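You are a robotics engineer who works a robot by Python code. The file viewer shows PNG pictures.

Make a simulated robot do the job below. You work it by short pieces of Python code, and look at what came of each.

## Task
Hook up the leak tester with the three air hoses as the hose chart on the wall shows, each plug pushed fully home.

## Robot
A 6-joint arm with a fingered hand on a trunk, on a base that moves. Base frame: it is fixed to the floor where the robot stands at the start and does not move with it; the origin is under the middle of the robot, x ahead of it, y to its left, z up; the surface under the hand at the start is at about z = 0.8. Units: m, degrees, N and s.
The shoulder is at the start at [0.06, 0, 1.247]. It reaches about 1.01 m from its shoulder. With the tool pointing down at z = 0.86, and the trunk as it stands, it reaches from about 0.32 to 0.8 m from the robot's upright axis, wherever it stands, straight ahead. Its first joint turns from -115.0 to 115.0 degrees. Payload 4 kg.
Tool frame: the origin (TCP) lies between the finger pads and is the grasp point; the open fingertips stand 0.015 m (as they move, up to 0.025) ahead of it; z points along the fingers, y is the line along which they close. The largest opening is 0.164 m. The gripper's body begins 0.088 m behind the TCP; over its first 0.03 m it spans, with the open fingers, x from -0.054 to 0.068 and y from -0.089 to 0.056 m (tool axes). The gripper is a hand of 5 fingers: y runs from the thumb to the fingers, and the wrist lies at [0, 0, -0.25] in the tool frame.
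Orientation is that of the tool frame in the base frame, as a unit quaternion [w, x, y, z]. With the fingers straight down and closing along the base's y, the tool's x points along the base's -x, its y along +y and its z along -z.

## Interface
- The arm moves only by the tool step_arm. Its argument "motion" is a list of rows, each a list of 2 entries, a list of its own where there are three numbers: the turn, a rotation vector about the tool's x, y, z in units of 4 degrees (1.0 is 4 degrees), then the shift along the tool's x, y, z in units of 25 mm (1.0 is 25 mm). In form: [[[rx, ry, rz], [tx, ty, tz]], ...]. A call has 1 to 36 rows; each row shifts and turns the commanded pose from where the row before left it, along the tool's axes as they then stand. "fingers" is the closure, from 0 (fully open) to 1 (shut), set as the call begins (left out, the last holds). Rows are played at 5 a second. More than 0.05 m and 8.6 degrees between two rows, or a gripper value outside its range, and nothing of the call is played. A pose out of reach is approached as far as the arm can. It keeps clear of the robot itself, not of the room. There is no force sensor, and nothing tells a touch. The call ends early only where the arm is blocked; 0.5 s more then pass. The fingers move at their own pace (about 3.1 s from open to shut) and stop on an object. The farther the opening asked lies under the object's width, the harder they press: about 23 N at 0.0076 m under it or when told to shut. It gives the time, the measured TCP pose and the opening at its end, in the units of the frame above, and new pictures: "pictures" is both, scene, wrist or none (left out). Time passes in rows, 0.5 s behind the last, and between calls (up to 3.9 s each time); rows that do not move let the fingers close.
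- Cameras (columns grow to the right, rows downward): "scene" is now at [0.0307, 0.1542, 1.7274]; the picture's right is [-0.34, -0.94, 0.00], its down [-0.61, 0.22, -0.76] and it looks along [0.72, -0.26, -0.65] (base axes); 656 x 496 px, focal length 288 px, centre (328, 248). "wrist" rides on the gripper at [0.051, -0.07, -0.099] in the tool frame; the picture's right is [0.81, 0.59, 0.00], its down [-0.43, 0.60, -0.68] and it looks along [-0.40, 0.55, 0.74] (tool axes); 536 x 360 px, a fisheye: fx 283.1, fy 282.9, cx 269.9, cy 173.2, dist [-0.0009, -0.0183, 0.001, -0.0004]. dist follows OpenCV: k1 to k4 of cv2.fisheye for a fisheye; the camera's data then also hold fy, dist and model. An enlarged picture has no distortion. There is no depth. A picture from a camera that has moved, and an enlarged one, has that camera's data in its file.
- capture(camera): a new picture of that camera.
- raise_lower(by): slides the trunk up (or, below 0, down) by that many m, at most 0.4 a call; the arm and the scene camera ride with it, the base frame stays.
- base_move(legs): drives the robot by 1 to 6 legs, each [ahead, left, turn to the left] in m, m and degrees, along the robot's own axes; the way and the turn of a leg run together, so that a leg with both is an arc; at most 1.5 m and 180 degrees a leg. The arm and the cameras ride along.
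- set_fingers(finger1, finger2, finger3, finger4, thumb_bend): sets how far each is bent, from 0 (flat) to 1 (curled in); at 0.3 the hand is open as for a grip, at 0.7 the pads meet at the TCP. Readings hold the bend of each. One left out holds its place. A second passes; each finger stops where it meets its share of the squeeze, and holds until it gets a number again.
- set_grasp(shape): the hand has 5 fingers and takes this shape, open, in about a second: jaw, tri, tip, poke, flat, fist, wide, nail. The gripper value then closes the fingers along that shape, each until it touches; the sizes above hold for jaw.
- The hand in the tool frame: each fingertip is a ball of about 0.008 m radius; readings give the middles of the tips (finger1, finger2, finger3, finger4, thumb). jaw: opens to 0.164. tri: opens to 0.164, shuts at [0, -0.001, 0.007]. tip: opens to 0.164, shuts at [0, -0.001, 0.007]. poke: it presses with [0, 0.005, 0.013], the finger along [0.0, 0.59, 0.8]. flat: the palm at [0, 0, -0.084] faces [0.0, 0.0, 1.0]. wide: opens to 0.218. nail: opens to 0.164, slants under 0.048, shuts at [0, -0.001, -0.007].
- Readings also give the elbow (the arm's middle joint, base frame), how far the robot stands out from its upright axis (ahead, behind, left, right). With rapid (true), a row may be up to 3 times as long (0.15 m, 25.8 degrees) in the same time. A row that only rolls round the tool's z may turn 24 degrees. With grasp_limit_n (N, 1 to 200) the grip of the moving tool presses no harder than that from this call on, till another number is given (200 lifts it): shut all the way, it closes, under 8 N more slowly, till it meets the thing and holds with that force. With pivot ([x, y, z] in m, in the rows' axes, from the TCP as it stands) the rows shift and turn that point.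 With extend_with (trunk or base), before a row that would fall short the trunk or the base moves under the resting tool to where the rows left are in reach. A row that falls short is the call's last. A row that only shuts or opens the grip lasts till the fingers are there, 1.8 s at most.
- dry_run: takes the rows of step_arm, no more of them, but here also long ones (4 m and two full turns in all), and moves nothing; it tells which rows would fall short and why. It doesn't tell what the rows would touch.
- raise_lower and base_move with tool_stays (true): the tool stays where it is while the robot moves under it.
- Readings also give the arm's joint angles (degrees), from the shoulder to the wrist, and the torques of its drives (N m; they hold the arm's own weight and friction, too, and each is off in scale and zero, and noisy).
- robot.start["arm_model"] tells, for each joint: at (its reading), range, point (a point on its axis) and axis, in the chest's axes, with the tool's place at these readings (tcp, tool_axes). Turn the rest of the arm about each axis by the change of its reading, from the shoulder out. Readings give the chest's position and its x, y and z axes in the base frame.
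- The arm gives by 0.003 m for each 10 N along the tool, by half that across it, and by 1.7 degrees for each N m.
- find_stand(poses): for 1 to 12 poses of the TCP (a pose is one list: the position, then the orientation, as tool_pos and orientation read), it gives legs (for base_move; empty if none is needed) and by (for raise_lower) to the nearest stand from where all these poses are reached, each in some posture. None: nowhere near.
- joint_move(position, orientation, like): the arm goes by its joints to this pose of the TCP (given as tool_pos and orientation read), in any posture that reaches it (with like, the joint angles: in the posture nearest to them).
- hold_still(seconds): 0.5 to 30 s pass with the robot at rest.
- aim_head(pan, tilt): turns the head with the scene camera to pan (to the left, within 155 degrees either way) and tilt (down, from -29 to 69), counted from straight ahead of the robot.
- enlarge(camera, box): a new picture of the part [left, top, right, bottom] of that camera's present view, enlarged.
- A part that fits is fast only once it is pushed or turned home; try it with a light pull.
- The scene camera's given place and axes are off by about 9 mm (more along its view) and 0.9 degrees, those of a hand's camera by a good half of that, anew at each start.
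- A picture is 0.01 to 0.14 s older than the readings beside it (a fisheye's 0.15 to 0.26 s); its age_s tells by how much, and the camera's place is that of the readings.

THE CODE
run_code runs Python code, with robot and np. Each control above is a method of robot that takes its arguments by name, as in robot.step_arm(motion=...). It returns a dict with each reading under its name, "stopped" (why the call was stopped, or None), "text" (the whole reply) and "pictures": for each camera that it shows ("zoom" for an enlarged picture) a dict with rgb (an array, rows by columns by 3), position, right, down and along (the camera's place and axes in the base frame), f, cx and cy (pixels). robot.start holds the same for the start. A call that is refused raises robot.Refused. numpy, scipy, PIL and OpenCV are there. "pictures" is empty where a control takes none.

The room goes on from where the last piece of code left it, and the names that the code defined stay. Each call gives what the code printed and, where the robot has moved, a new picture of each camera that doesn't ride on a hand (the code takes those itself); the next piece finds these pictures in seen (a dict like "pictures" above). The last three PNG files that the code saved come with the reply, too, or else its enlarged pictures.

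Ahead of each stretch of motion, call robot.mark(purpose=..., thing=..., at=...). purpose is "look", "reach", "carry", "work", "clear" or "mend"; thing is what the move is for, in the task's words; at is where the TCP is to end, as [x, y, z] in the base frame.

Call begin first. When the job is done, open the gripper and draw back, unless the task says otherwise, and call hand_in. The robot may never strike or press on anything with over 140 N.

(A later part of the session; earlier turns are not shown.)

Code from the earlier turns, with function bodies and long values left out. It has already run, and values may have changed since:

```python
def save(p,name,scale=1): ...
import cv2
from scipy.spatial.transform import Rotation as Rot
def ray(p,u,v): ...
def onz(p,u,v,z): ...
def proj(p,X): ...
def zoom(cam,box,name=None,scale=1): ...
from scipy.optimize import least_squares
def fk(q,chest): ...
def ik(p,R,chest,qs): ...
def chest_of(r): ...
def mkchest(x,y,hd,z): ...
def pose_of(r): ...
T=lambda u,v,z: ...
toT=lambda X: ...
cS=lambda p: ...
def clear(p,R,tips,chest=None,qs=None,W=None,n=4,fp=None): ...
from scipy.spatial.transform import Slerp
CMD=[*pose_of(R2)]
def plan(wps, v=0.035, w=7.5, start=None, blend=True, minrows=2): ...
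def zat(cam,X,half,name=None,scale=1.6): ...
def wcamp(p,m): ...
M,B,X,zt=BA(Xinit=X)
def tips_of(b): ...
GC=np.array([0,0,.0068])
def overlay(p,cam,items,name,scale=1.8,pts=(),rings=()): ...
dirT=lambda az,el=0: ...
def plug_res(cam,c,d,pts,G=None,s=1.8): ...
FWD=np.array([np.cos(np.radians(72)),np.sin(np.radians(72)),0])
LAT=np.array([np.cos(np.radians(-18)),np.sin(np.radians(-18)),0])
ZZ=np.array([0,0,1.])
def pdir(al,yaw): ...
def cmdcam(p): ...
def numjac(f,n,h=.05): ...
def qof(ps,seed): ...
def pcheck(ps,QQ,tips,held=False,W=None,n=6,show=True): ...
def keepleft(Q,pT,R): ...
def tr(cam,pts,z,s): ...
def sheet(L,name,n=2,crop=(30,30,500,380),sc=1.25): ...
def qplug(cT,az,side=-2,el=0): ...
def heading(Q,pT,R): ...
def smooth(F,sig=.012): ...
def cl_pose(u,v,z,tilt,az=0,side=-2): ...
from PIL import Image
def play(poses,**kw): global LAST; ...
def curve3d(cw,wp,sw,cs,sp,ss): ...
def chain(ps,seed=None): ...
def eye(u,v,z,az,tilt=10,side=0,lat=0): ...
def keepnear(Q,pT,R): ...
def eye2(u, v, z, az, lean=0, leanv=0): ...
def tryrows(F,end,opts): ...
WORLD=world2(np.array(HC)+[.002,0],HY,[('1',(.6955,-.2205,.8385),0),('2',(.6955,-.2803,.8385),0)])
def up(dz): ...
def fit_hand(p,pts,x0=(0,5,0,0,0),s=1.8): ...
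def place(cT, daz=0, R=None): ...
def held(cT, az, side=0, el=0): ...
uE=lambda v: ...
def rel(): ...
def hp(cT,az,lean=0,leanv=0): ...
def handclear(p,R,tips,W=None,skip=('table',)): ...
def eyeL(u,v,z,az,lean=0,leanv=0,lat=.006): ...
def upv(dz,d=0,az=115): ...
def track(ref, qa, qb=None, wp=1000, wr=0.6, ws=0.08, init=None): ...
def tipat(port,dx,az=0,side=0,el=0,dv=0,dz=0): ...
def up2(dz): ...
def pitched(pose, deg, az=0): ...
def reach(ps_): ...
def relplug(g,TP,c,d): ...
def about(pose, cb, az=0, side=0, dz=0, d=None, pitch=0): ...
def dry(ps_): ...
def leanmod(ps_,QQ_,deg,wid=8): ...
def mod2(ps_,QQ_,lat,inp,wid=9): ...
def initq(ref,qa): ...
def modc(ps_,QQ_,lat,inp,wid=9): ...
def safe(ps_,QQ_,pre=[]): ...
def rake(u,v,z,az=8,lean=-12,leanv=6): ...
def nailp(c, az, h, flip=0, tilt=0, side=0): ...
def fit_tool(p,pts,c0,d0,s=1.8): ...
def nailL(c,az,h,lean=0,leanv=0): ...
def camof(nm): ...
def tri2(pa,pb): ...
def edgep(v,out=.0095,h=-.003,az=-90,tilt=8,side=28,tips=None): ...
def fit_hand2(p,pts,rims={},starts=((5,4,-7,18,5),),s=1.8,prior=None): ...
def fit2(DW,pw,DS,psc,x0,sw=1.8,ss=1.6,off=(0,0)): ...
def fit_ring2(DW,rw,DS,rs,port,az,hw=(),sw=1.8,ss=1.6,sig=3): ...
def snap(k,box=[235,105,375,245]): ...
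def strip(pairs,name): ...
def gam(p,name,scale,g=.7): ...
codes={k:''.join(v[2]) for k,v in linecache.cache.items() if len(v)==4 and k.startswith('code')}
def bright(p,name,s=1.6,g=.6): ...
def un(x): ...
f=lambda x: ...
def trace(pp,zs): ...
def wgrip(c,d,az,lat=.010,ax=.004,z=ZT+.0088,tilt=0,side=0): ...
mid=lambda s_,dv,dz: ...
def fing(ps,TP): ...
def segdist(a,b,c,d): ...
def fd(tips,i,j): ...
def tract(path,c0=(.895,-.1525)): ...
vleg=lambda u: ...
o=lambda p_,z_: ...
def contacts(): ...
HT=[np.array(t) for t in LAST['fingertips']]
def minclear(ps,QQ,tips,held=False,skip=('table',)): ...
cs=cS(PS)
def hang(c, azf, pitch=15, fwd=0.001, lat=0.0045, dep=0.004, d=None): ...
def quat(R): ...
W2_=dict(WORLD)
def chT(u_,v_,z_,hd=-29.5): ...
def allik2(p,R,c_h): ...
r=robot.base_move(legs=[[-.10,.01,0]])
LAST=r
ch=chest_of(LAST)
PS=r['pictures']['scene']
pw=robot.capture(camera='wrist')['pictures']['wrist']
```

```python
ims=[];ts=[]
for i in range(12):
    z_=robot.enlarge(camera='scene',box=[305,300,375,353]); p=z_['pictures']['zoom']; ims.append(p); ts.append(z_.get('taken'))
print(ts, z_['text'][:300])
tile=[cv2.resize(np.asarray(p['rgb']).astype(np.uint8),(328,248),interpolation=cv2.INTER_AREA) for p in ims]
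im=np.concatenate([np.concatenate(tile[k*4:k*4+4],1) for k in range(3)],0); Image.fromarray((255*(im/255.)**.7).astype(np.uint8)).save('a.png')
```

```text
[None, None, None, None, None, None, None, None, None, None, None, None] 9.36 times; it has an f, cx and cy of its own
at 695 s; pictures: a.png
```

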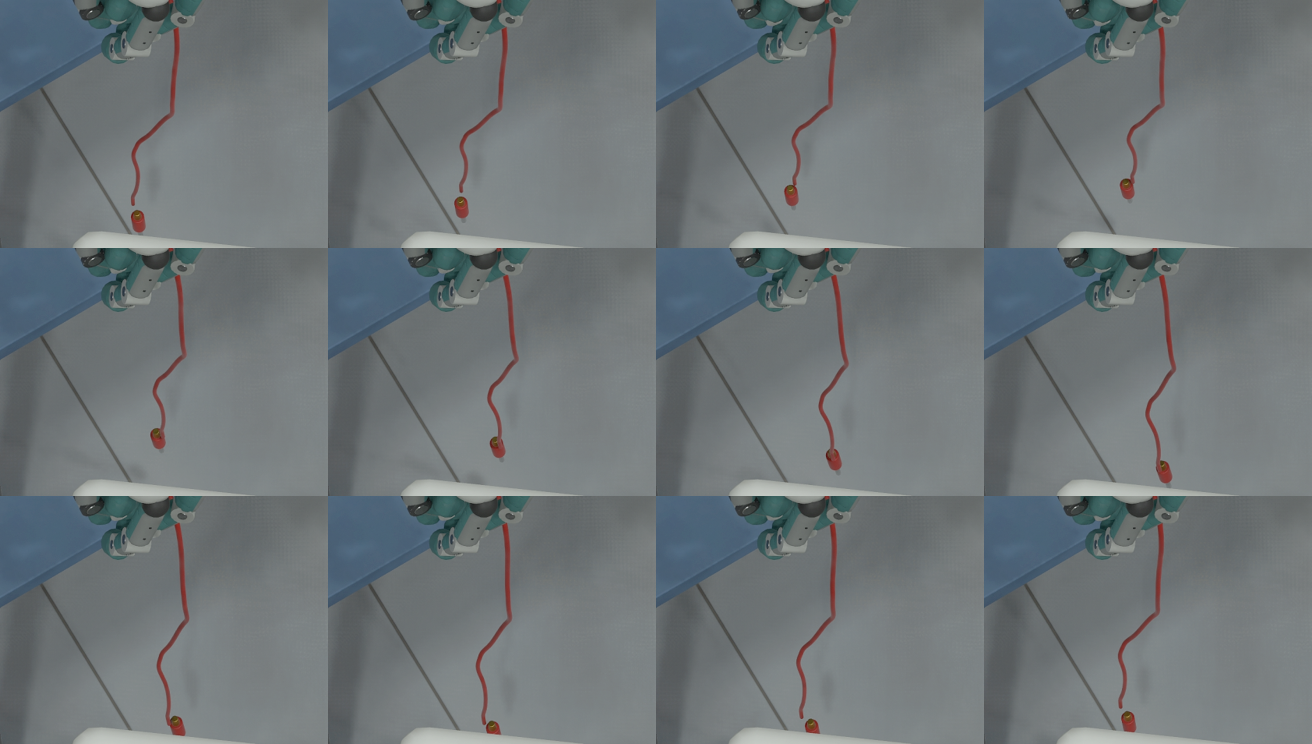

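```python
r=robot.capture(camera='scene'); ps=r['pictures']['scene']; 
from PIL import Image
Image.fromarray(ps['rgb']).resize((1312,992),Image.LANCZOS).save('s.png'); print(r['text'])
ks=list(codes.keys())[-6:]; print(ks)
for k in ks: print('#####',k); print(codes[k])
```

```text
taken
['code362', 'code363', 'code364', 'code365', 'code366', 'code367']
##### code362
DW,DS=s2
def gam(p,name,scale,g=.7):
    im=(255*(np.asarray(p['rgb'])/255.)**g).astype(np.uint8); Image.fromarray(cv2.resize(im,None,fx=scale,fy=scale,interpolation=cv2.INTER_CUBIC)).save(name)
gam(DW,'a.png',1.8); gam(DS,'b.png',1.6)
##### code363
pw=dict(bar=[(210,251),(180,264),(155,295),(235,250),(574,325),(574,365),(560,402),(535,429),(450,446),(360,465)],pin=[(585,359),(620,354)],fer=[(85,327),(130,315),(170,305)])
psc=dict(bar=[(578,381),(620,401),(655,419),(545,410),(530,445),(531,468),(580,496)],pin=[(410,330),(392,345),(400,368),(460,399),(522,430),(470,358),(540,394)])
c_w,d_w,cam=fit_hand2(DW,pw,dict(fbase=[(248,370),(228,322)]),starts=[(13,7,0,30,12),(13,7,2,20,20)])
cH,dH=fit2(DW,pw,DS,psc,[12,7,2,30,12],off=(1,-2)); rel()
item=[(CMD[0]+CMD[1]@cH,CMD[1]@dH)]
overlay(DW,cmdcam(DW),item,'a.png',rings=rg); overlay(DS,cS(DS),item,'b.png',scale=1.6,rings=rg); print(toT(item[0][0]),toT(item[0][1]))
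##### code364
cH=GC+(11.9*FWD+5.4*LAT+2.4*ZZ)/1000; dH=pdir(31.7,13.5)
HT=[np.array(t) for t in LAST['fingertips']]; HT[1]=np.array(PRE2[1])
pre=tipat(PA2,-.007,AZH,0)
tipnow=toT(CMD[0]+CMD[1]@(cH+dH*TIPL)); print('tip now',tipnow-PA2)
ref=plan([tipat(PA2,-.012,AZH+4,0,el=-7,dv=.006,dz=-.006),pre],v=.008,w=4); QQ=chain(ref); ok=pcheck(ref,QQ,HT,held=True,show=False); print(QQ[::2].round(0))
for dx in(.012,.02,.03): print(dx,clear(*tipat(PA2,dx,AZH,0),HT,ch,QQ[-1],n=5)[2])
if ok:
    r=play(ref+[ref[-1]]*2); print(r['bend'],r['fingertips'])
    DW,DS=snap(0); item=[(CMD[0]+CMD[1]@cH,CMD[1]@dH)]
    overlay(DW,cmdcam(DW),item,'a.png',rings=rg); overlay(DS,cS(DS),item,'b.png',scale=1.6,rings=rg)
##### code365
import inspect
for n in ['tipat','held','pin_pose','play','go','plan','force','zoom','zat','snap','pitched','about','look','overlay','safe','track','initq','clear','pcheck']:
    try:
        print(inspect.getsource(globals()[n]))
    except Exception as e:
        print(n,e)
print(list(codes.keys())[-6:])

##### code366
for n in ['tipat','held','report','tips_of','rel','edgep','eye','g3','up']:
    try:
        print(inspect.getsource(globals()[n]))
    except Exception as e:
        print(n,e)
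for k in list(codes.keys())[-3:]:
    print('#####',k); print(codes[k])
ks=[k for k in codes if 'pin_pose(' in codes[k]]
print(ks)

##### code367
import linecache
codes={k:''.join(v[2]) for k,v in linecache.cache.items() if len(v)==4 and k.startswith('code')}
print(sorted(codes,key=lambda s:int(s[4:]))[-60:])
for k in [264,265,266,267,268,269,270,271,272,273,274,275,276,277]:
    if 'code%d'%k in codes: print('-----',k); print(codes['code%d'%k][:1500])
at 699 s; pictures: s.png
```

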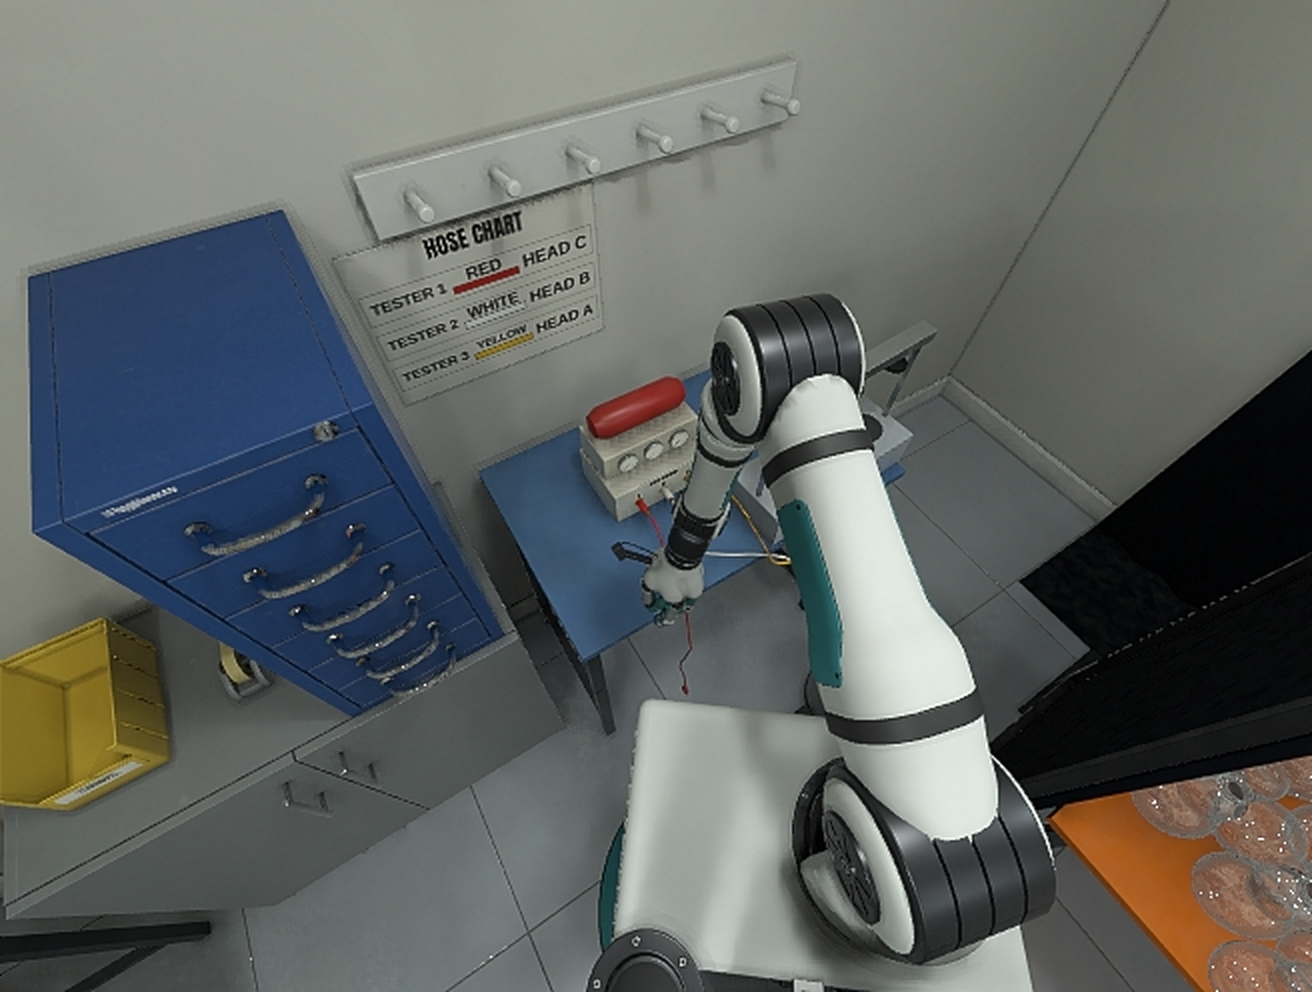

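```python
import linecache
codes={k:''.join(v[2]) for k,v in linecache.cache.items() if len(v)==4 and k.startswith('code')}
pw=robot.capture(camera='wrist')['pictures']['wrist']; gam(pw,'c.png',2,.7)
print(robot.start['arm_model']['range'])
HT=[np.array(t) for t in LAST['fingertips']]
hd=LAST['robot x, y, heading'][2]
for zc in(.9676,.90):
  c_h=chT(*toT(LAST['chest position'])[:2],zc,hd)
  for azf in(35,45,55):
    for back in(0,.10):
        g=hang((.44,-.18,.36),azf); g=(g[0]-dirT(azf)*back,g[1])
        q_,e=ik(*g,c_h,[14,100,0,80,84,75,18]); _,_,pts_,_=fk(q_,c_h)
        print(zc,azf,back,q_.round(0),round(e,5),'wrist',toT(pts_[5]).round(2),'elbow',toT(pts_[3]).round(2),clear(*g,HT,c_h,q_,W=W2_,n=2)[2])
```

```text
[[-112.0, 112.0], [-18.0, 155.0], [0.0, 0.0], [2.0, 147.0], [-164.0, 164.0], [-81.0, 81.0], [-172.0, 172.0]]
0.9676 35 0 [ 13. 106.   0.  82.  96.  76.  14.] 0.0 wrist [ 0.24 -0.32  0.43] elbow [ 0.25 -0.33  0.83] [('elbow/yl1', 85), ('elbow/yl2', 85)]
0.9676 35 0.1 [ 32. 106.   0.  81.  77.  73.  15.] 0.0 wrist [ 0.16 -0.37  0.43] elbow [ 0.16 -0.38  0.83] [('fore/bin', 115), ('wrist/bin', 130)]
0.9676 45 0 [ 13. 106.   0.  76.  84.  75.  20.] 1e-05 wrist [ 0.26 -0.35  0.43] elbow [ 0.25 -0.33  0.83] [('fore/wh1', 75), ('fore/wh2', 75)]
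0.9676 45 0.1 [ 29. 107.   0.  72.  68.  75.  23.] 0.0 wrist [ 0.19 -0.42  0.43] elbow [ 0.17 -0.38  0.83] [('fore/bin', 76), ('wrist/bin', 77)]
0.9676 55 0 [ 12. 107.   0.  69.  74.  76.  26.] 0.0 wrist [ 0.3  -0.38  0.43] elbow [ 0.25 -0.33  0.83] [('fore/wh1', 62), ('fore/wh2', 63)]
0.9676 55 0.1 [ 25. 109.   0.  61.  60.  80.  31.] 0.0 wrist [ 0.24 -0.46  0.43] elbow [ 0.19 -0.36  0.82] [('fore/bin', 38), ('wrist/bin', 38)]
0.9 35 0 [13. 95.  0. 96. 96. 76. 11.] 0.0 wrist [ 0.24 -0.32  0.43] elbow [ 0.26 -0.35  0.83] [('elbow/yl1', 68), ('elbow/yl2', 68)]
0.9 35 0.1 [32. 95.  0. 95. 78. 73. 12.] 0.0 wrist [ 0.16 -0.37  0.43] elbow [ 0.17 -0.4   0.83] [('fore/bin', 110), ('elbow/wh1', 125)]
0.9 45 0 [13. 95.  0. 90. 85. 74. 17.] 1e-05 wrist [ 0.26 -0.35  0.43] elbow [ 0.26 -0.35  0.83] [('fore/wh1', 61), ('fore/wh2', 61)]
0.9 45 0.1 [29. 95.  0. 87. 69. 74. 21.] 0.0 wrist [ 0.19 -0.42  0.43] elbow [ 0.18 -0.4   0.83] [('fore/bin', 72), ('wrist/bin', 77)]
0.9 55 0 [12. 95.  0. 84. 75. 75. 23.] 0.0 wrist [ 0.3  -0.38  0.43] elbow [ 0.27 -0.34  0.83] [('fore/wh1', 47), ('fore/wh2', 48)]
0.9 55 0.1 [25. 96.  0. 78. 60. 78. 28.] 2e-05 wrist [ 0.24 -0.46  0.43] elbow [ 0.2  -0.39  0.82] [('fore/bin', 38), ('wrist/bin', 38)]
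at 703 s; pictures: c.png
```

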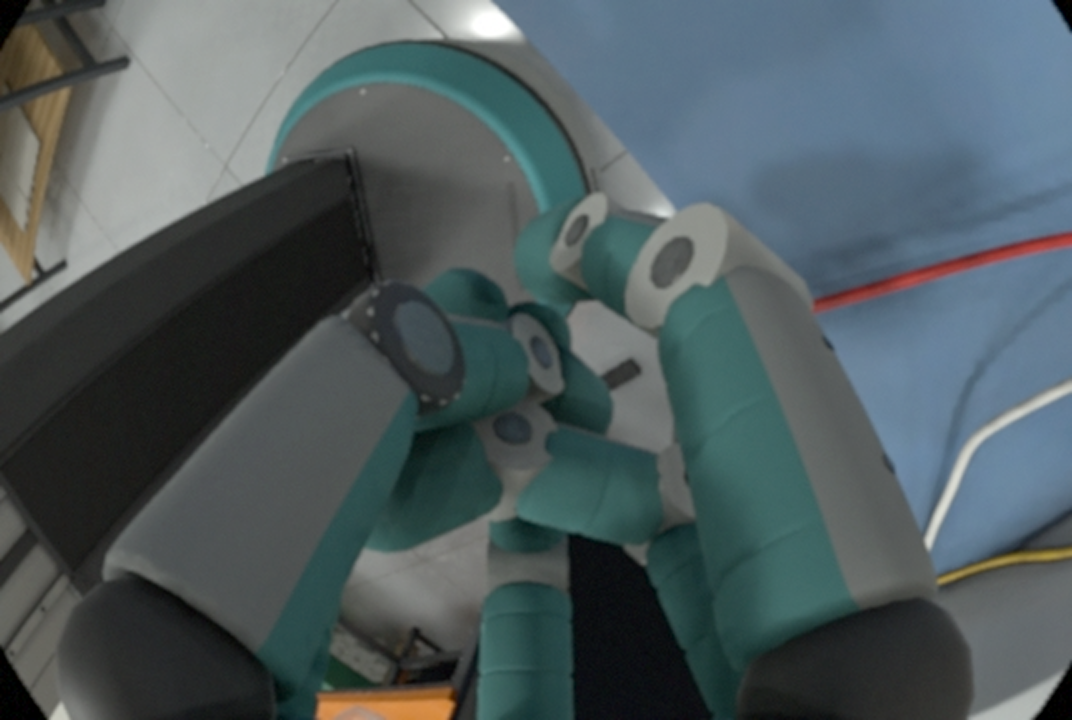

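```python
W3_=dict(W2_); W3_['red']=('cap',np.array([.47,-.187,.80]),np.array([.445,-.18,.33]),.025)
AZF=40
g=hang((.44,-.18,.37),AZF); pre=(g[0]-dirT(AZF)*.11+[0,0,.40],g[1]); print(toT(pre[0]))
qa=np.array(LAST['joint angles']); qb=qof(pre,[30,107,0,77,72,74,19]); print(qb.round(0))
Rm=Slerp([0,1],Rot.from_matrix([CMD[1],pre[1]]))(.5).as_matrix()
ref=plan([(T(.385,-.17,.865),Rm),pre],v=.035,w=7.5); QQ=chain(ref); ok=pcheck(ref,QQ,HT,W=W3_,n=8); print(QQ.round(0))
```

```text
[ 0.3511 -0.2488  0.772 ]
[ 32. 104.   0.  78.  71.  74.  19.]
14 rows [('f1/red', (57, 8)), ('cam/yl1', (57, 13)), ('cam/yl2', (57, 13)), ('f1/table', (72, 1)), ('cam/wh1', (92, 13)), ('f1/apron', (103, 0)), ('cam/plugA', (109, 12)), ('cam/wh2', (109, 13))]
qmin [-21.  60.   0.  78.  44.  25.   6.] qmax [ 32. 104.   0. 112.  74.  74.  39.]
[[0.452, -0.123, 0.884], [0.42, -0.145, 0.875], [0.386, -0.171, 0.863], [0.368, -0.209, 0.819], [0.353, -0.245, 0.777]]
every row is in reach
[[-21.  60.   0. 110.  44.  25.  39.]
 [-17.  61.   0. 111.  53.  27.  31.]
 [-13.  62.   0. 112.  62.  30.  22.]
 [ -8.  64.   0. 112.  68.  34.  15.]
 [ -3.  66.   0. 112.  71.  38.  11.]
 [  2.  69.   0. 112.  74.  42.   8.]
 [  7.  72.   0. 111.  74.  46.   6.]
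 [ 12.  77.   0. 107.  74.  51.   6.]
 [ 17.  82.   0. 102.  73.  56.   8.]
 [ 21.  88.   0.  97.  72.  60.  10.]
 [ 25.  93.   0.  91.  71.  65.  12.]
 [ 28.  99.   0.  85.  71.  69.  15.]
 [ 31. 103.   0.  80.  71.  73.  18.]
 [ 32. 104.   0.  78.  71.  74.  19.]]
at 705 s; pictures: scene
```

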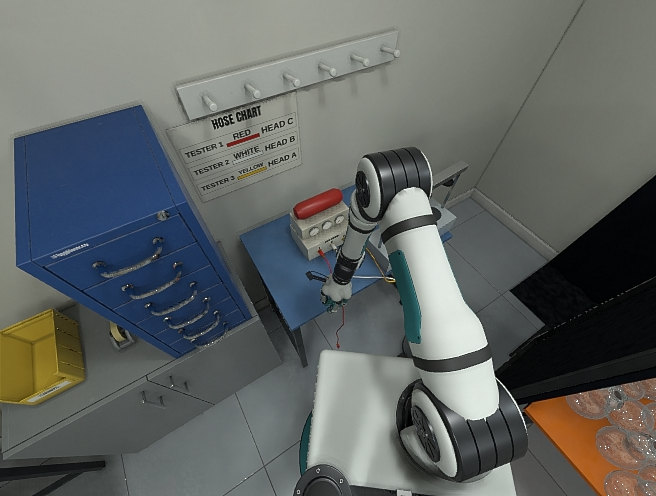

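```python
OPN=tips_of([.52,1,.69,.69,.88]); OPN[1]=HT[1]; OPN[4]=HT[4]
mn=[]
for dz in np.linspace(0,.4,9):
    c_h=(ch[0]-np.array([0,0,dz]),ch[1]); mn.append(clear(pre[0]-[0,0,dz],pre[1],OPN,c_h,qb,W=W3_,n=1)[2][0])
print(mn)
if min(m[1] for m in mn)>20:
    robot.mark(purpose='mend',thing='red hose, free plug: take it where it dangles',at=(pre[0]-[0,0,.4]).tolist())
    r=play(ref)
    r=robot.raise_lower(by=-.4); LAST=r; print(r['stopped'],r['time'],toT(r['chest position']))
    r=robot.set_fingers(finger1=.52); LAST=r
    CMD[:]=pose_of(LAST); ch=chest_of(LAST); print(toT(CMD[0]),LAST['joint angles'],LAST['bend'])
    pw=robot.capture(camera='wrist')['pictures']['wrist']; gam(pw,'c.png',2,.7)
    PS=robot.capture(camera='scene')['pictures']['scene']; gam(PS,'s.png',2,.8)
```

```text
[('cam/yl1', 57), ('cam/yl1', 55), ('cam/wh1', 54), ('cam/wh1', 63), ('f4/red', 86), ('f4/red', 84), ('f4/red', 82), ('f4/red', 80), ('f4/red', 78)]
t 709.3 stop None T [ 0.3508 -0.2492  0.7718] err(mm,T) [-0.2 -0.3 -0.2] rot [ 0.2 -0.2 -0.1] w 0.0182 q [31.7, 104.4, 0.0, 78.5, 71.3, 74.4, 19.3] tau [1.67, -19.56, 2.0, -1.01, -0.02, 1.44, -0.22]
None 714.6 [-0.0043 -0.0401  0.9675]
[ 0.3502 -0.2481  0.3722] [31.7, 104.5, 0.0, 78.4, 71.3, 74.4, 19.3] [0.58, 1.0, 0.69, 0.68, 0.87]
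at 716 s; pictures: scene, c.png, s.png
```

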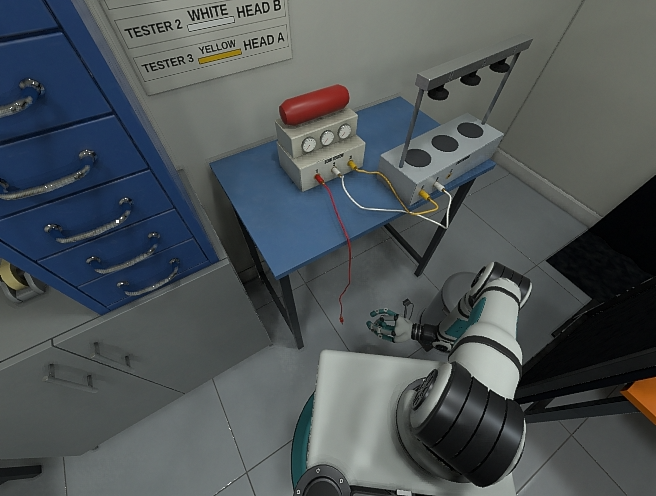

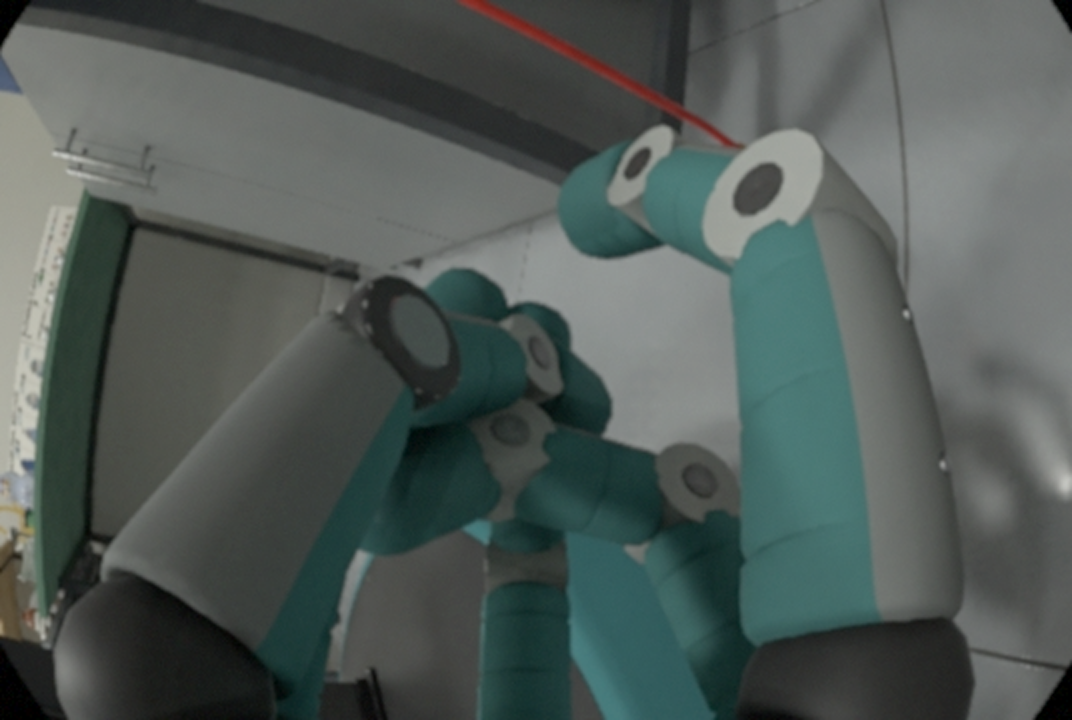

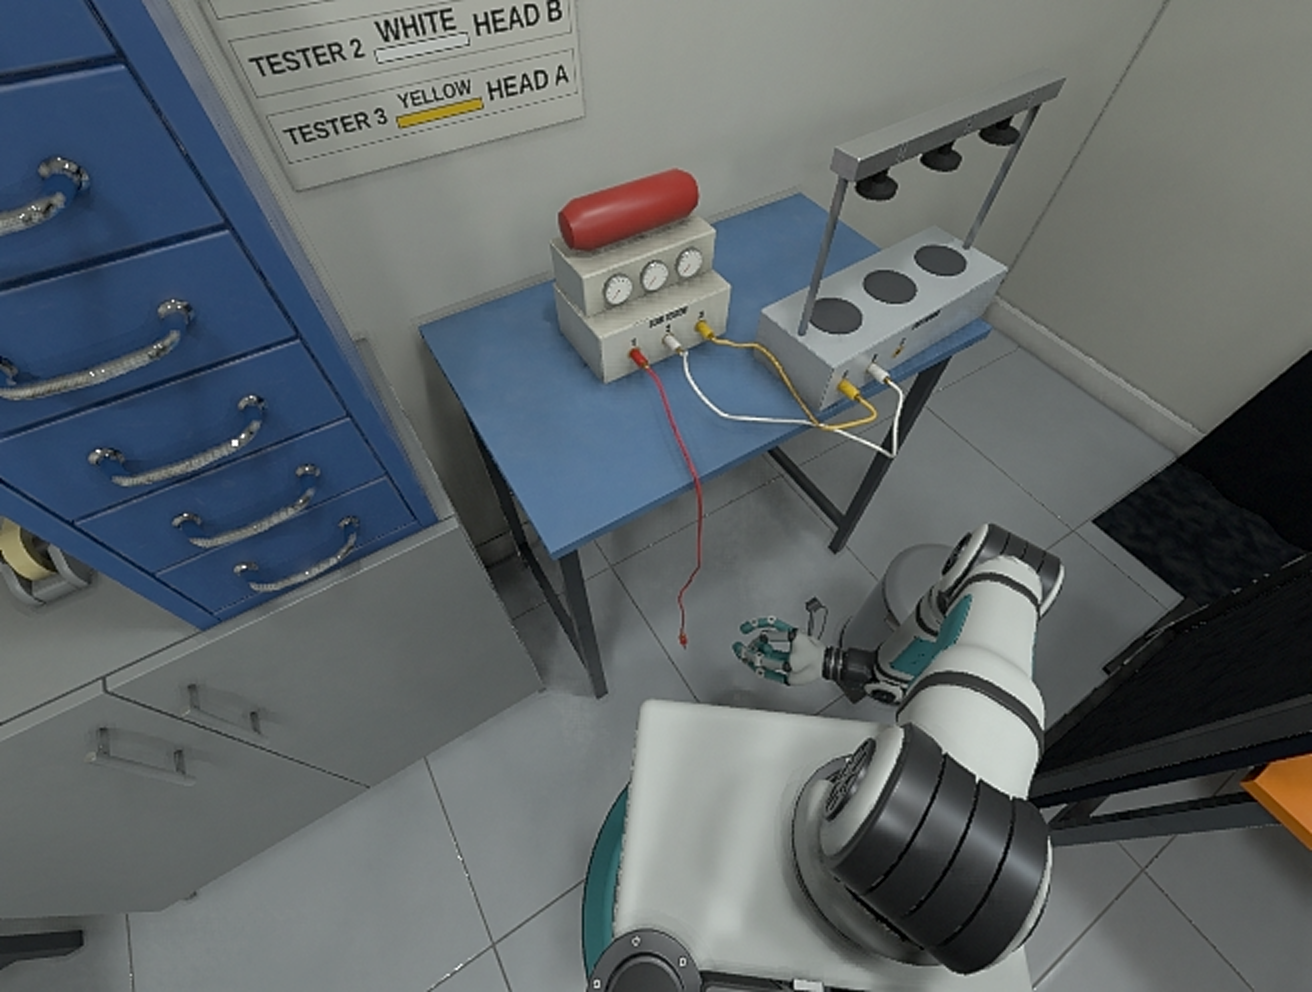

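```python
LAST=robot.hold_still(seconds=2); print(LAST['bend'])
ims=[];ts=[]
for i in range(12):
    z_=robot.enlarge(camera='scene',box=[320,295,368,331]); p=z_['pictures']['zoom']; ims.append(p); ts.append(z_.get('time'))
print(ts, z_['text'][:300])
tile=[cv2.resize(np.asarray(p['rgb']).astype(np.uint8),(328,248),interpolation=cv2.INTER_AREA) for p in ims]
im=np.concatenate([np.concatenate(tile[k*4:k*4+4],1) for k in range(3)],0); Image.fromarray((255*(im/255.)**.7).astype(np.uint8)).save('a.png')
pw=robot.capture(camera='wrist')['pictures']['wrist']; gam(pw,'c.png',2,.7)
```

```text
[0.52, 1.0, 0.69, 0.68, 0.88]
[None, None, None, None, None, None, None, None, None, None, None, None] 13.66 times; it has an f, cx and cy of its own
at 718 s; pictures: scene, a.png, c.png
```

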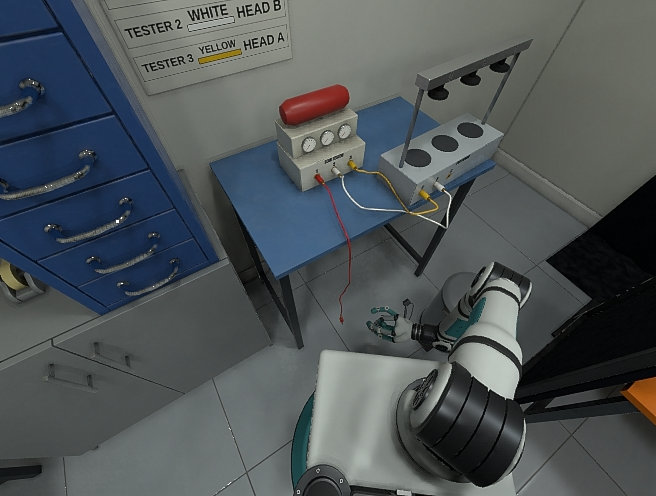

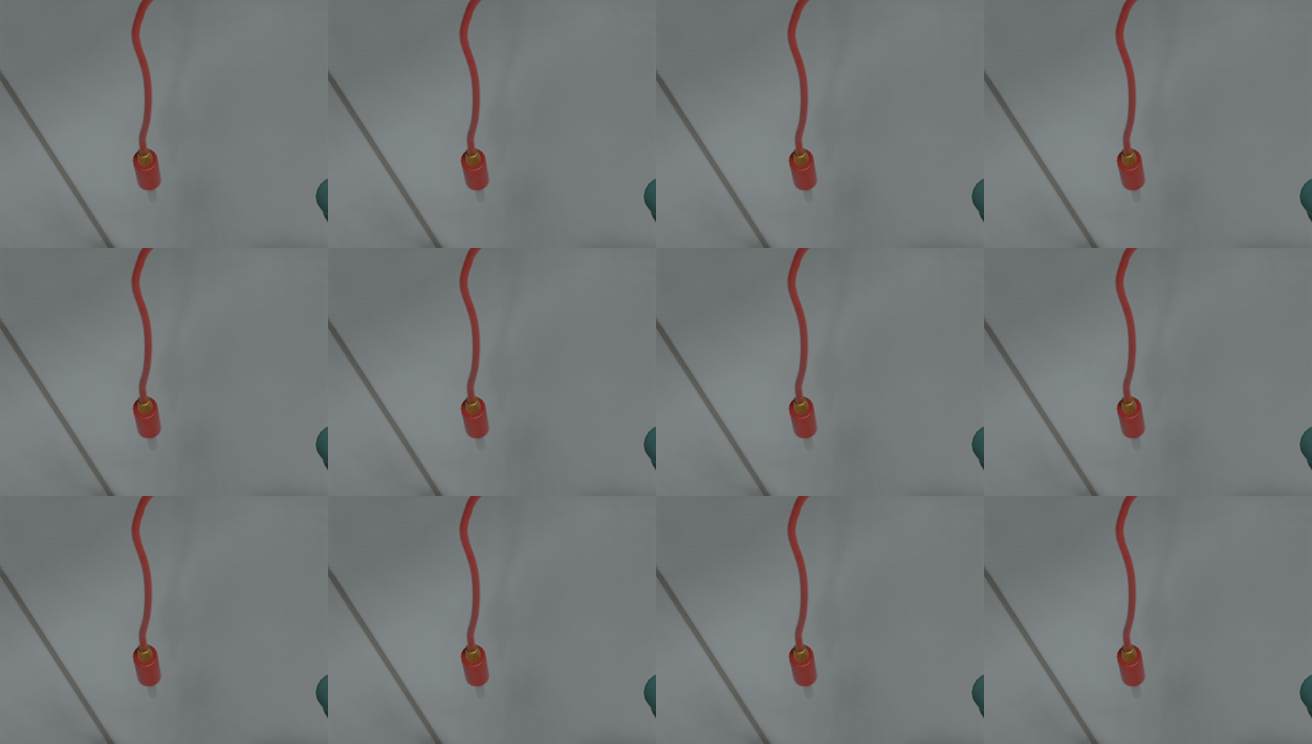

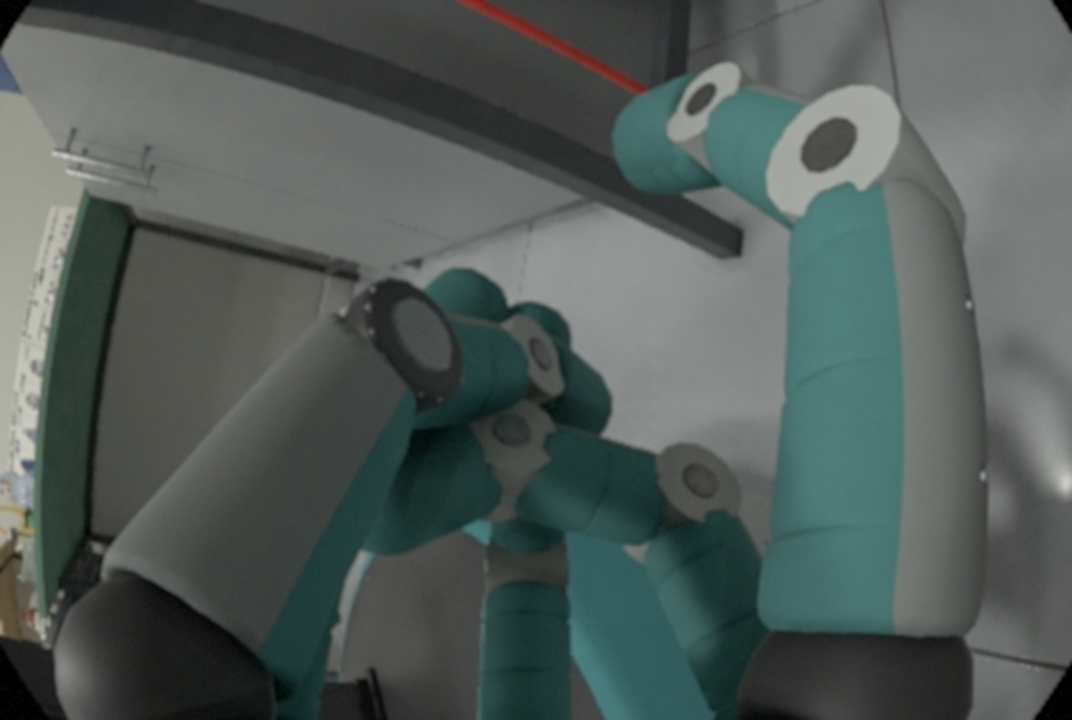

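```python
DS=zoom('scene',[320,280,380,326]); gam(DS,'b.png',1.6,.7)
DS1=zoom('scene',[332,311,352,326]); gam(DS1,'a.png',1.6,.7)
pw=robot.capture(camera='wrist')['pictures']['wrist']
def redpts(p,axis,step=8,th=35):
    a=np.asarray(p['rgb']).astype(float); m=np.clip(a[...,0]-a[...,1:].max(2)-th,0,None); out=[]
    for i in range(0,m.shape[axis],step):
        l=m[i] if axis==0 else m[:,i]
        if l.sum()>30:
            c=(l*np.arange(len(l))).sum()/l.sum(); out.append((c,i) if axis==0 else (i,c))
    return np.array(out)
hs=redpts(DS,0,4); hw=redpts(pw,1,6); hw=hw[(hw[:,0]>235)&(hw[:,0]<320)]
cw=cmdcam(pw); cs=cS(DS)
for p_ in hw:
    o,d=ray(cw,*p_); best=None
    for q_ in hs:
        o2,d2=ray(cs,*q_); A=np.c_[d,-d2]; s_=np.linalg.lstsq(A,o2-o,rcond=None)[0]; e=np.linalg.norm(o+d*s_[0]-o2-d2*s_[1])
        if best is None or e<best[0]: best=(e,toT(o+d*s_[0]),q_)
    print(p_.round(0),round(best[0]*1000,1),best[1].round(3),best[2].round(0))
print(hs[-15:].round(0).tolist())
```

```text
[240.   2.] 0.5 [ 0.473 -0.186  0.379] [231. 260.]
[246.   6.] 0.0 [ 0.472 -0.187  0.374] [233. 268.]
[252.   9.] 0.7 [ 0.471 -0.188  0.369] [234. 272.]
[258.  12.] 0.1 [ 0.471 -0.188  0.364] [236. 280.]
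[264.  15.] 0.6 [ 0.47  -0.189  0.358] [237. 284.]
[270.  18.] 0.2 [ 0.47  -0.189  0.353] [238. 292.]
[276.  21.] 0.6 [ 0.47  -0.189  0.348] [238. 296.]
[282.  24.] 0.2 [ 0.469 -0.19   0.342] [239. 304.]
[288.  27.] 0.6 [ 0.469 -0.19   0.336] [239. 308.]
[294.  31.] 0.1 [ 0.469 -0.19   0.331] [239. 316.]
[300.  34.] 0.6 [ 0.469 -0.191  0.325] [239. 320.]
[306.  37.] 0.1 [ 0.469 -0.191  0.318] [239. 328.]
[312.  41.] 0.7 [ 0.469 -0.191  0.312] [238. 336.]
[318.  44.] 0.2 [ 0.469 -0.191  0.306] [238. 340.]
[[240.0, 404.0], [241.0, 408.0], [237.0, 412.0], [236.0, 416.0], [235.0, 420.0], [234.0, 424.0], [236.0, 428.0], [238.0, 432.0], [240.0, 436.0], [240.0, 440.0], [241.0, 444.0], [242.0, 448.0], [242.0, 452.0], [241.0, 456.0], [239.0, 460.0]]
at 718 s; pictures: b.png, a.png
```

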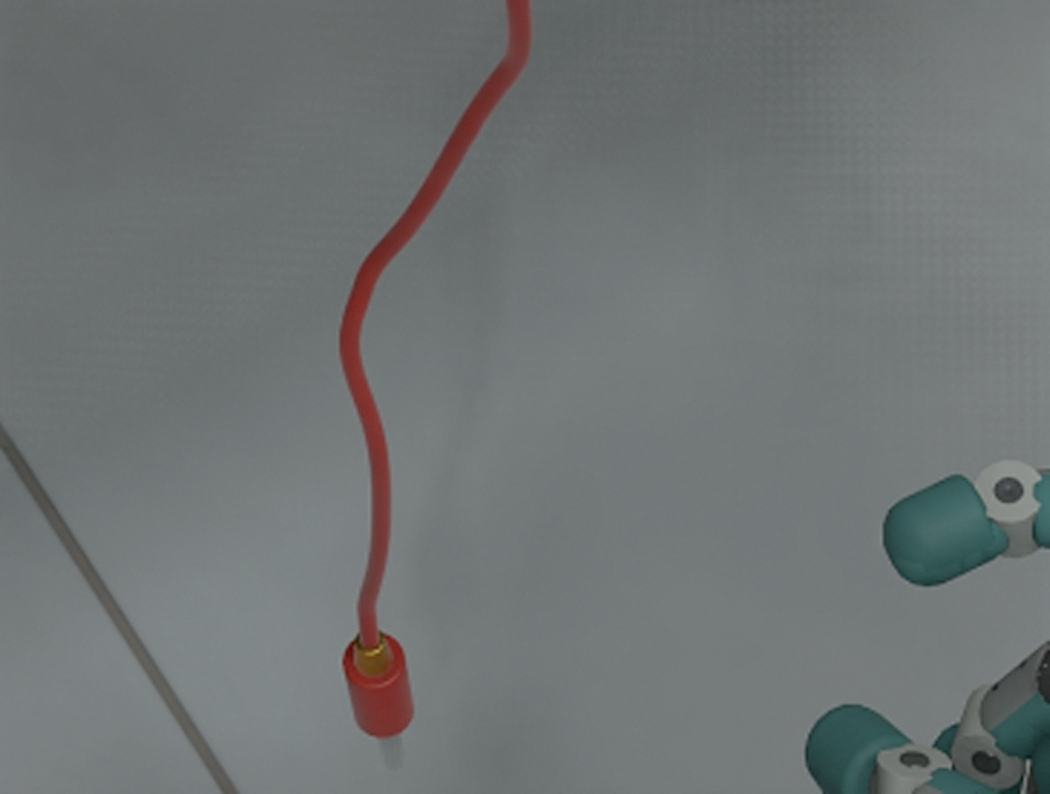

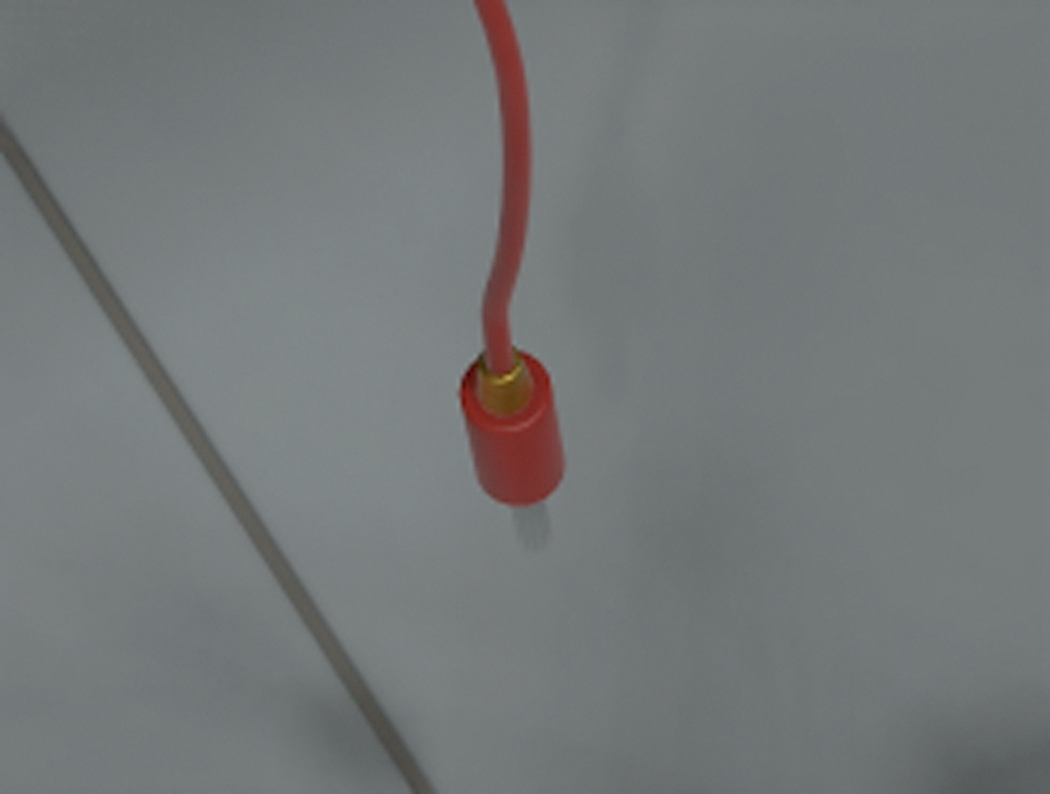

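```python
pts=dict(bar=[(461,392),(468,432),(477,475),(497,499),(522,506),(550,495),(565,465),(559,425),(551,380),(535,357),(475,363)],pin=[(512,510),(517,535),(535,552),(551,530),(548,505)])
cs1=cS(DS1)
o,d=ray(cs1,513/1.6,428/1.6); 
for u_ in(.455,.468,.48):
    s_=(u_-toT(o)[0])/toT(d)[0]; print(toT(o+d*s_).round(4))
c0=o+d*(.468-toT(o)[0])/toT(d)[0]
def fit_hang(views,c0,prior=None):
    un=lambda x:(c0+T(*x[:3])/1000,T(*(np.array([x[3]/57.3,x[4]/57.3,-1])/np.linalg.norm([x[3]/57.3,x[4]/57.3,1]))))
    def f(x):
        r_=[]
        for cam,pp,s in views: r_+=list(plug_res(cam,*un(x),pp,s=s))
        if prior is not None: r_+=list(np.array(x)/prior)
        return np.array(r_)
    sol=least_squares(f,np.zeros(5),jac=numjac(f,5,.2),loss='soft_l1'); J=sol.jac
    print('du,dv,dz,tu,tv',sol.x.round(1),'sd',np.sqrt(np.diag(np.linalg.inv(J.T@J))).round(1),'maxres',np.abs(sol.fun).max().round(1)); return un(sol.x)
cP,dP=fit_hang([(cs1,pts,1.6)],c0,prior=np.array([5,20,30,30,30])); print(toT(cP),toT(dP))
overlay(DS1,cs1,[(cP,dP)],'a.png',scale=1.6)
for dz in(-.12,-.16,-.2):
    c_h=(ch[0]+np.array([0,0,dz]),ch[1])
    for azf in(30,40):
        g=hang(toT(cP),azf,d=dP); q_,e=ik(*g,c_h,[14,100,0,80,84,75,18]); _,_,pts_,_=fk(q_,c_h)
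        print(dz,azf,q_.round(0),round(e,5),'wrist',toT(pts_[5]).round(2),'elbow',toT(pts_[3]).round(2),clear(*g,HT,c_h,q_,W=W2_,n=2)[2])
g=hang(toT(cP),40,d=dP); print(robot.find_stand(poses=[g[0].tolist()+quat(g[1])])['text'])
```

```text
[ 0.455  -0.1849  0.2523]
[ 0.468  -0.1963  0.2061]
[ 0.48   -0.2068  0.1635]
du,dv,dz,tu,tv [-1.9  1.6  6.8 -9.9 -3.2] sd [2.7 2.4 9.5 0.6 0.4] maxres 1.5
[ 0.4661 -0.1947  0.2129] [-0.1697 -0.0556 -0.9839]
-0.12 30 [  8. 104.   0.  83. 106.  67.  17.] 0.0 wrist [ 0.27 -0.31  0.32] elbow [ 0.27 -0.32  0.73] [('elbow/wh1', 75), ('elbow/wh2', 82)]
-0.12 40 [  9. 104.   0.  76.  92.  66.  26.] 0.0 wrist [ 0.29 -0.34  0.32] elbow [ 0.27 -0.32  0.72] [('elbow/wh1', 77), ('elbow/wh2', 81)]
-0.16 30 [  8.  97.   0.  92. 107.  67.  15.] 1e-05 wrist [ 0.27 -0.31  0.32] elbow [ 0.28 -0.32  0.73] [('elbow/wh1', 64), ('elbow/wh2', 70)]
-0.16 40 [ 9. 97.  0. 85. 92. 66. 24.] 0.0 wrist [ 0.29 -0.34  0.32] elbow [ 0.28 -0.33  0.72] [('elbow/wh1', 65), ('elbow/wh2', 69)]
-0.2 30 [  8.  90.   0.  99. 107.  67.  14.] 1e-05 wrist [ 0.27 -0.31  0.32] elbow [ 0.29 -0.33  0.73] [('elbow/wh1', 57), ('elbow/wh2', 63)]
-0.2 40 [ 9. 91.  0. 93. 93. 66. 23.] 0.0 wrist [ 0.29 -0.34  0.32] elbow [ 0.28 -0.33  0.72] [('elbow/wh1', 57), ('elbow/wh2', 62)]
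legs: []
by: -0.2
at 718 s; pictures: scene, a.png
```

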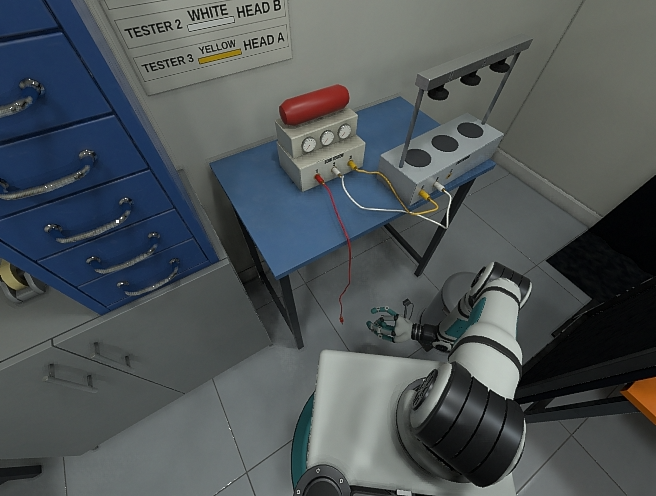

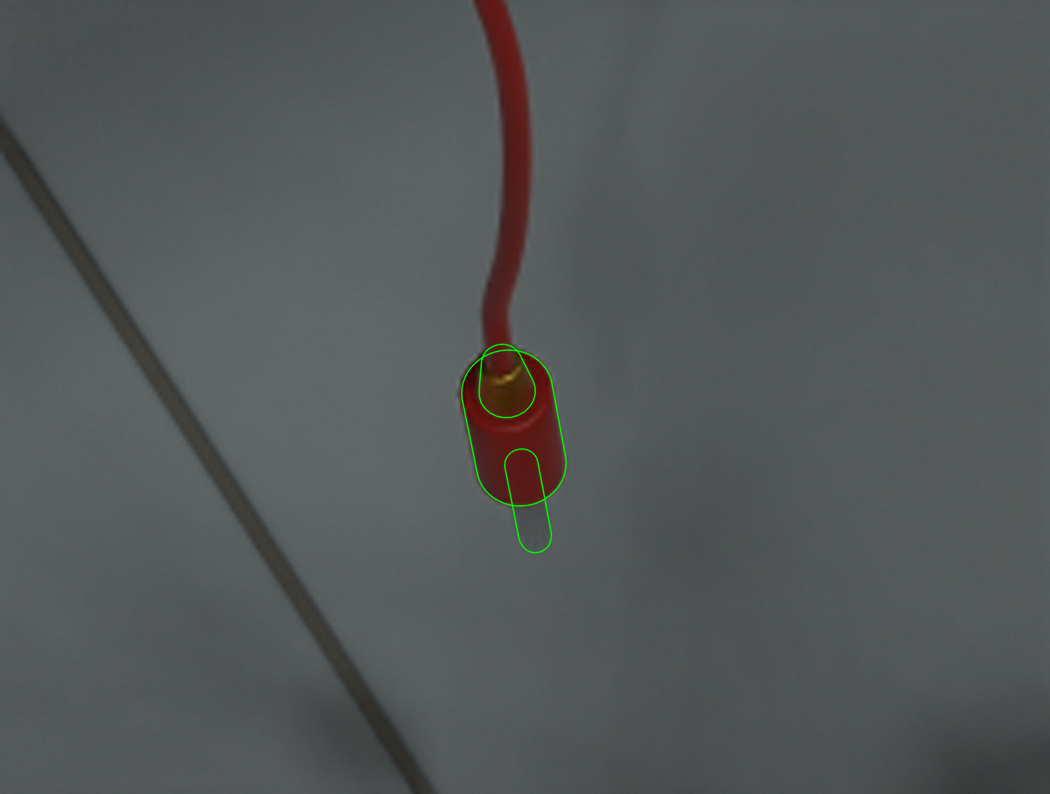

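```python
cwt=wcamp(pw,M['wrist'])
for so in(.06,.045,.03,.02):
    for lat in(.005,.014):
        c=GC+FWD*.001+LAT*lat+ZZ*so; print(so,lat,(proj(cwt,c)*2).round(0),(proj(cwt,c+pdir(15,4)*.04)*2).round(0),(proj(cwt,c-pdir(15,4)*.02)*2).round(0))
```

```text
0.06 0.005 [539. 175.] [634. 217.] [482. 152.]
0.06 0.014 [557. 154.] [652. 199.] [500. 129.]
0.045 0.005 [539. 198.] [641. 240.] [478. 174.]
0.045 0.014 [558. 175.] [660. 221.] [496. 149.]
0.03 0.005 [539. 225.] [648. 267.] [472. 200.]
0.03 0.014 [560. 200.] [669. 247.] [493. 173.]
0.02 0.005 [540. 245.] [654. 287.] [468. 221.]
0.02 0.014 [562. 220.] [675. 267.] [490. 192.]
at 718 s; pictures: none, as the robot has not moved
```

```python
pre=hang(toT(cP),AZF,d=dP,dep=-.04,lat=.009); preU=(pre[0]+[0,0,.14],pre[1])
W3_['red']=('cap',np.array([.475,-.185,.45]),toT(cP),.008)
ref=plan([preU],v=.03,w=6); QQ=chain(ref); ok=pcheck(ref,QQ,OPN,W=W3_,n=5); print(QQ[-1].round(0))
mn=[]
for dz in np.linspace(0,.14,6):
    c_h=(ch[0]-np.array([0,0,dz]),ch[1]); mn.append(clear(preU[0]-[0,0,dz],pre[1],OPN,c_h,QQ[-1],W=W3_,n=1)[2][0])
print(mn)
if ok and min(m[1] for m in mn)>12:
    robot.mark(purpose='mend',thing='red hose, free plug: take it where it dangles',at=pre[0].tolist())
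    r=play(ref)
    r=robot.raise_lower(by=-.14); LAST=r; print(r['stopped'],r['time'],toT(r['chest position']))
    LAST=robot.hold_still(seconds=.5)
    CMD[:]=pose_of(LAST); ch=chest_of(LAST); print(toT(CMD[0]),toT(CMD[0]-pre[0]),LAST['joint angles'],LAST['bend'])
    DW=zoom('wrist',[215,45,345,175]); overlay(DW,cmdcam(DW),[(cP,dP)],'a.png')
    DS=zat('scene',cP,12); overlay(DS,cS(DS),[(cP,dP)],'b.png',scale=1.6)
```

```text
5 rows [('f4/red', (28, 4)), ('fore/wh1', (64, 4)), ('fore/wh2', (64, 4)), ('elbow/yl1', (76, 4)), ('elbow/yl2', (76, 4))]
qmin [15. 97.  0. 79. 73. 65. 19.] qmax [ 30. 104.   0.  85.  86.  73.  23.]
[[0.358, -0.245, 0.372], [0.421, -0.219, 0.374]]
every row is in reach
[15. 97.  0. 85. 86. 65. 23.]
[('f4/red', 28), ('f4/red', 27), ('f4/red', 25), ('f4/red', 24), ('f4/red', 23), ('f4/red', 21)]
t 719.4 stop None T [ 0.4305 -0.2166  0.373 ] err(mm,T) [ 1.3 -0.6 -1.3] rot [-0.1  0.3 -0. ] w 0.0423 q [15.4, 97.4, 0.0, 85.5, 86.4, 65.1, 23.3] tau [1.6, -20.88, 2.04, -0.95, 0.14, 1.4, -0.33]
None 721.7 [-0.0038 -0.039   0.8262]
[ 0.4294 -0.2167  0.2346] [ 0.0002 -0.0008  0.0003] [15.5, 97.1, 0.0, 85.9, 86.4, 65.1, 23.2] [0.52, 1.0, 0.69, 0.68, 0.86]
at 722 s; pictures: scene, a.png, b.png
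```

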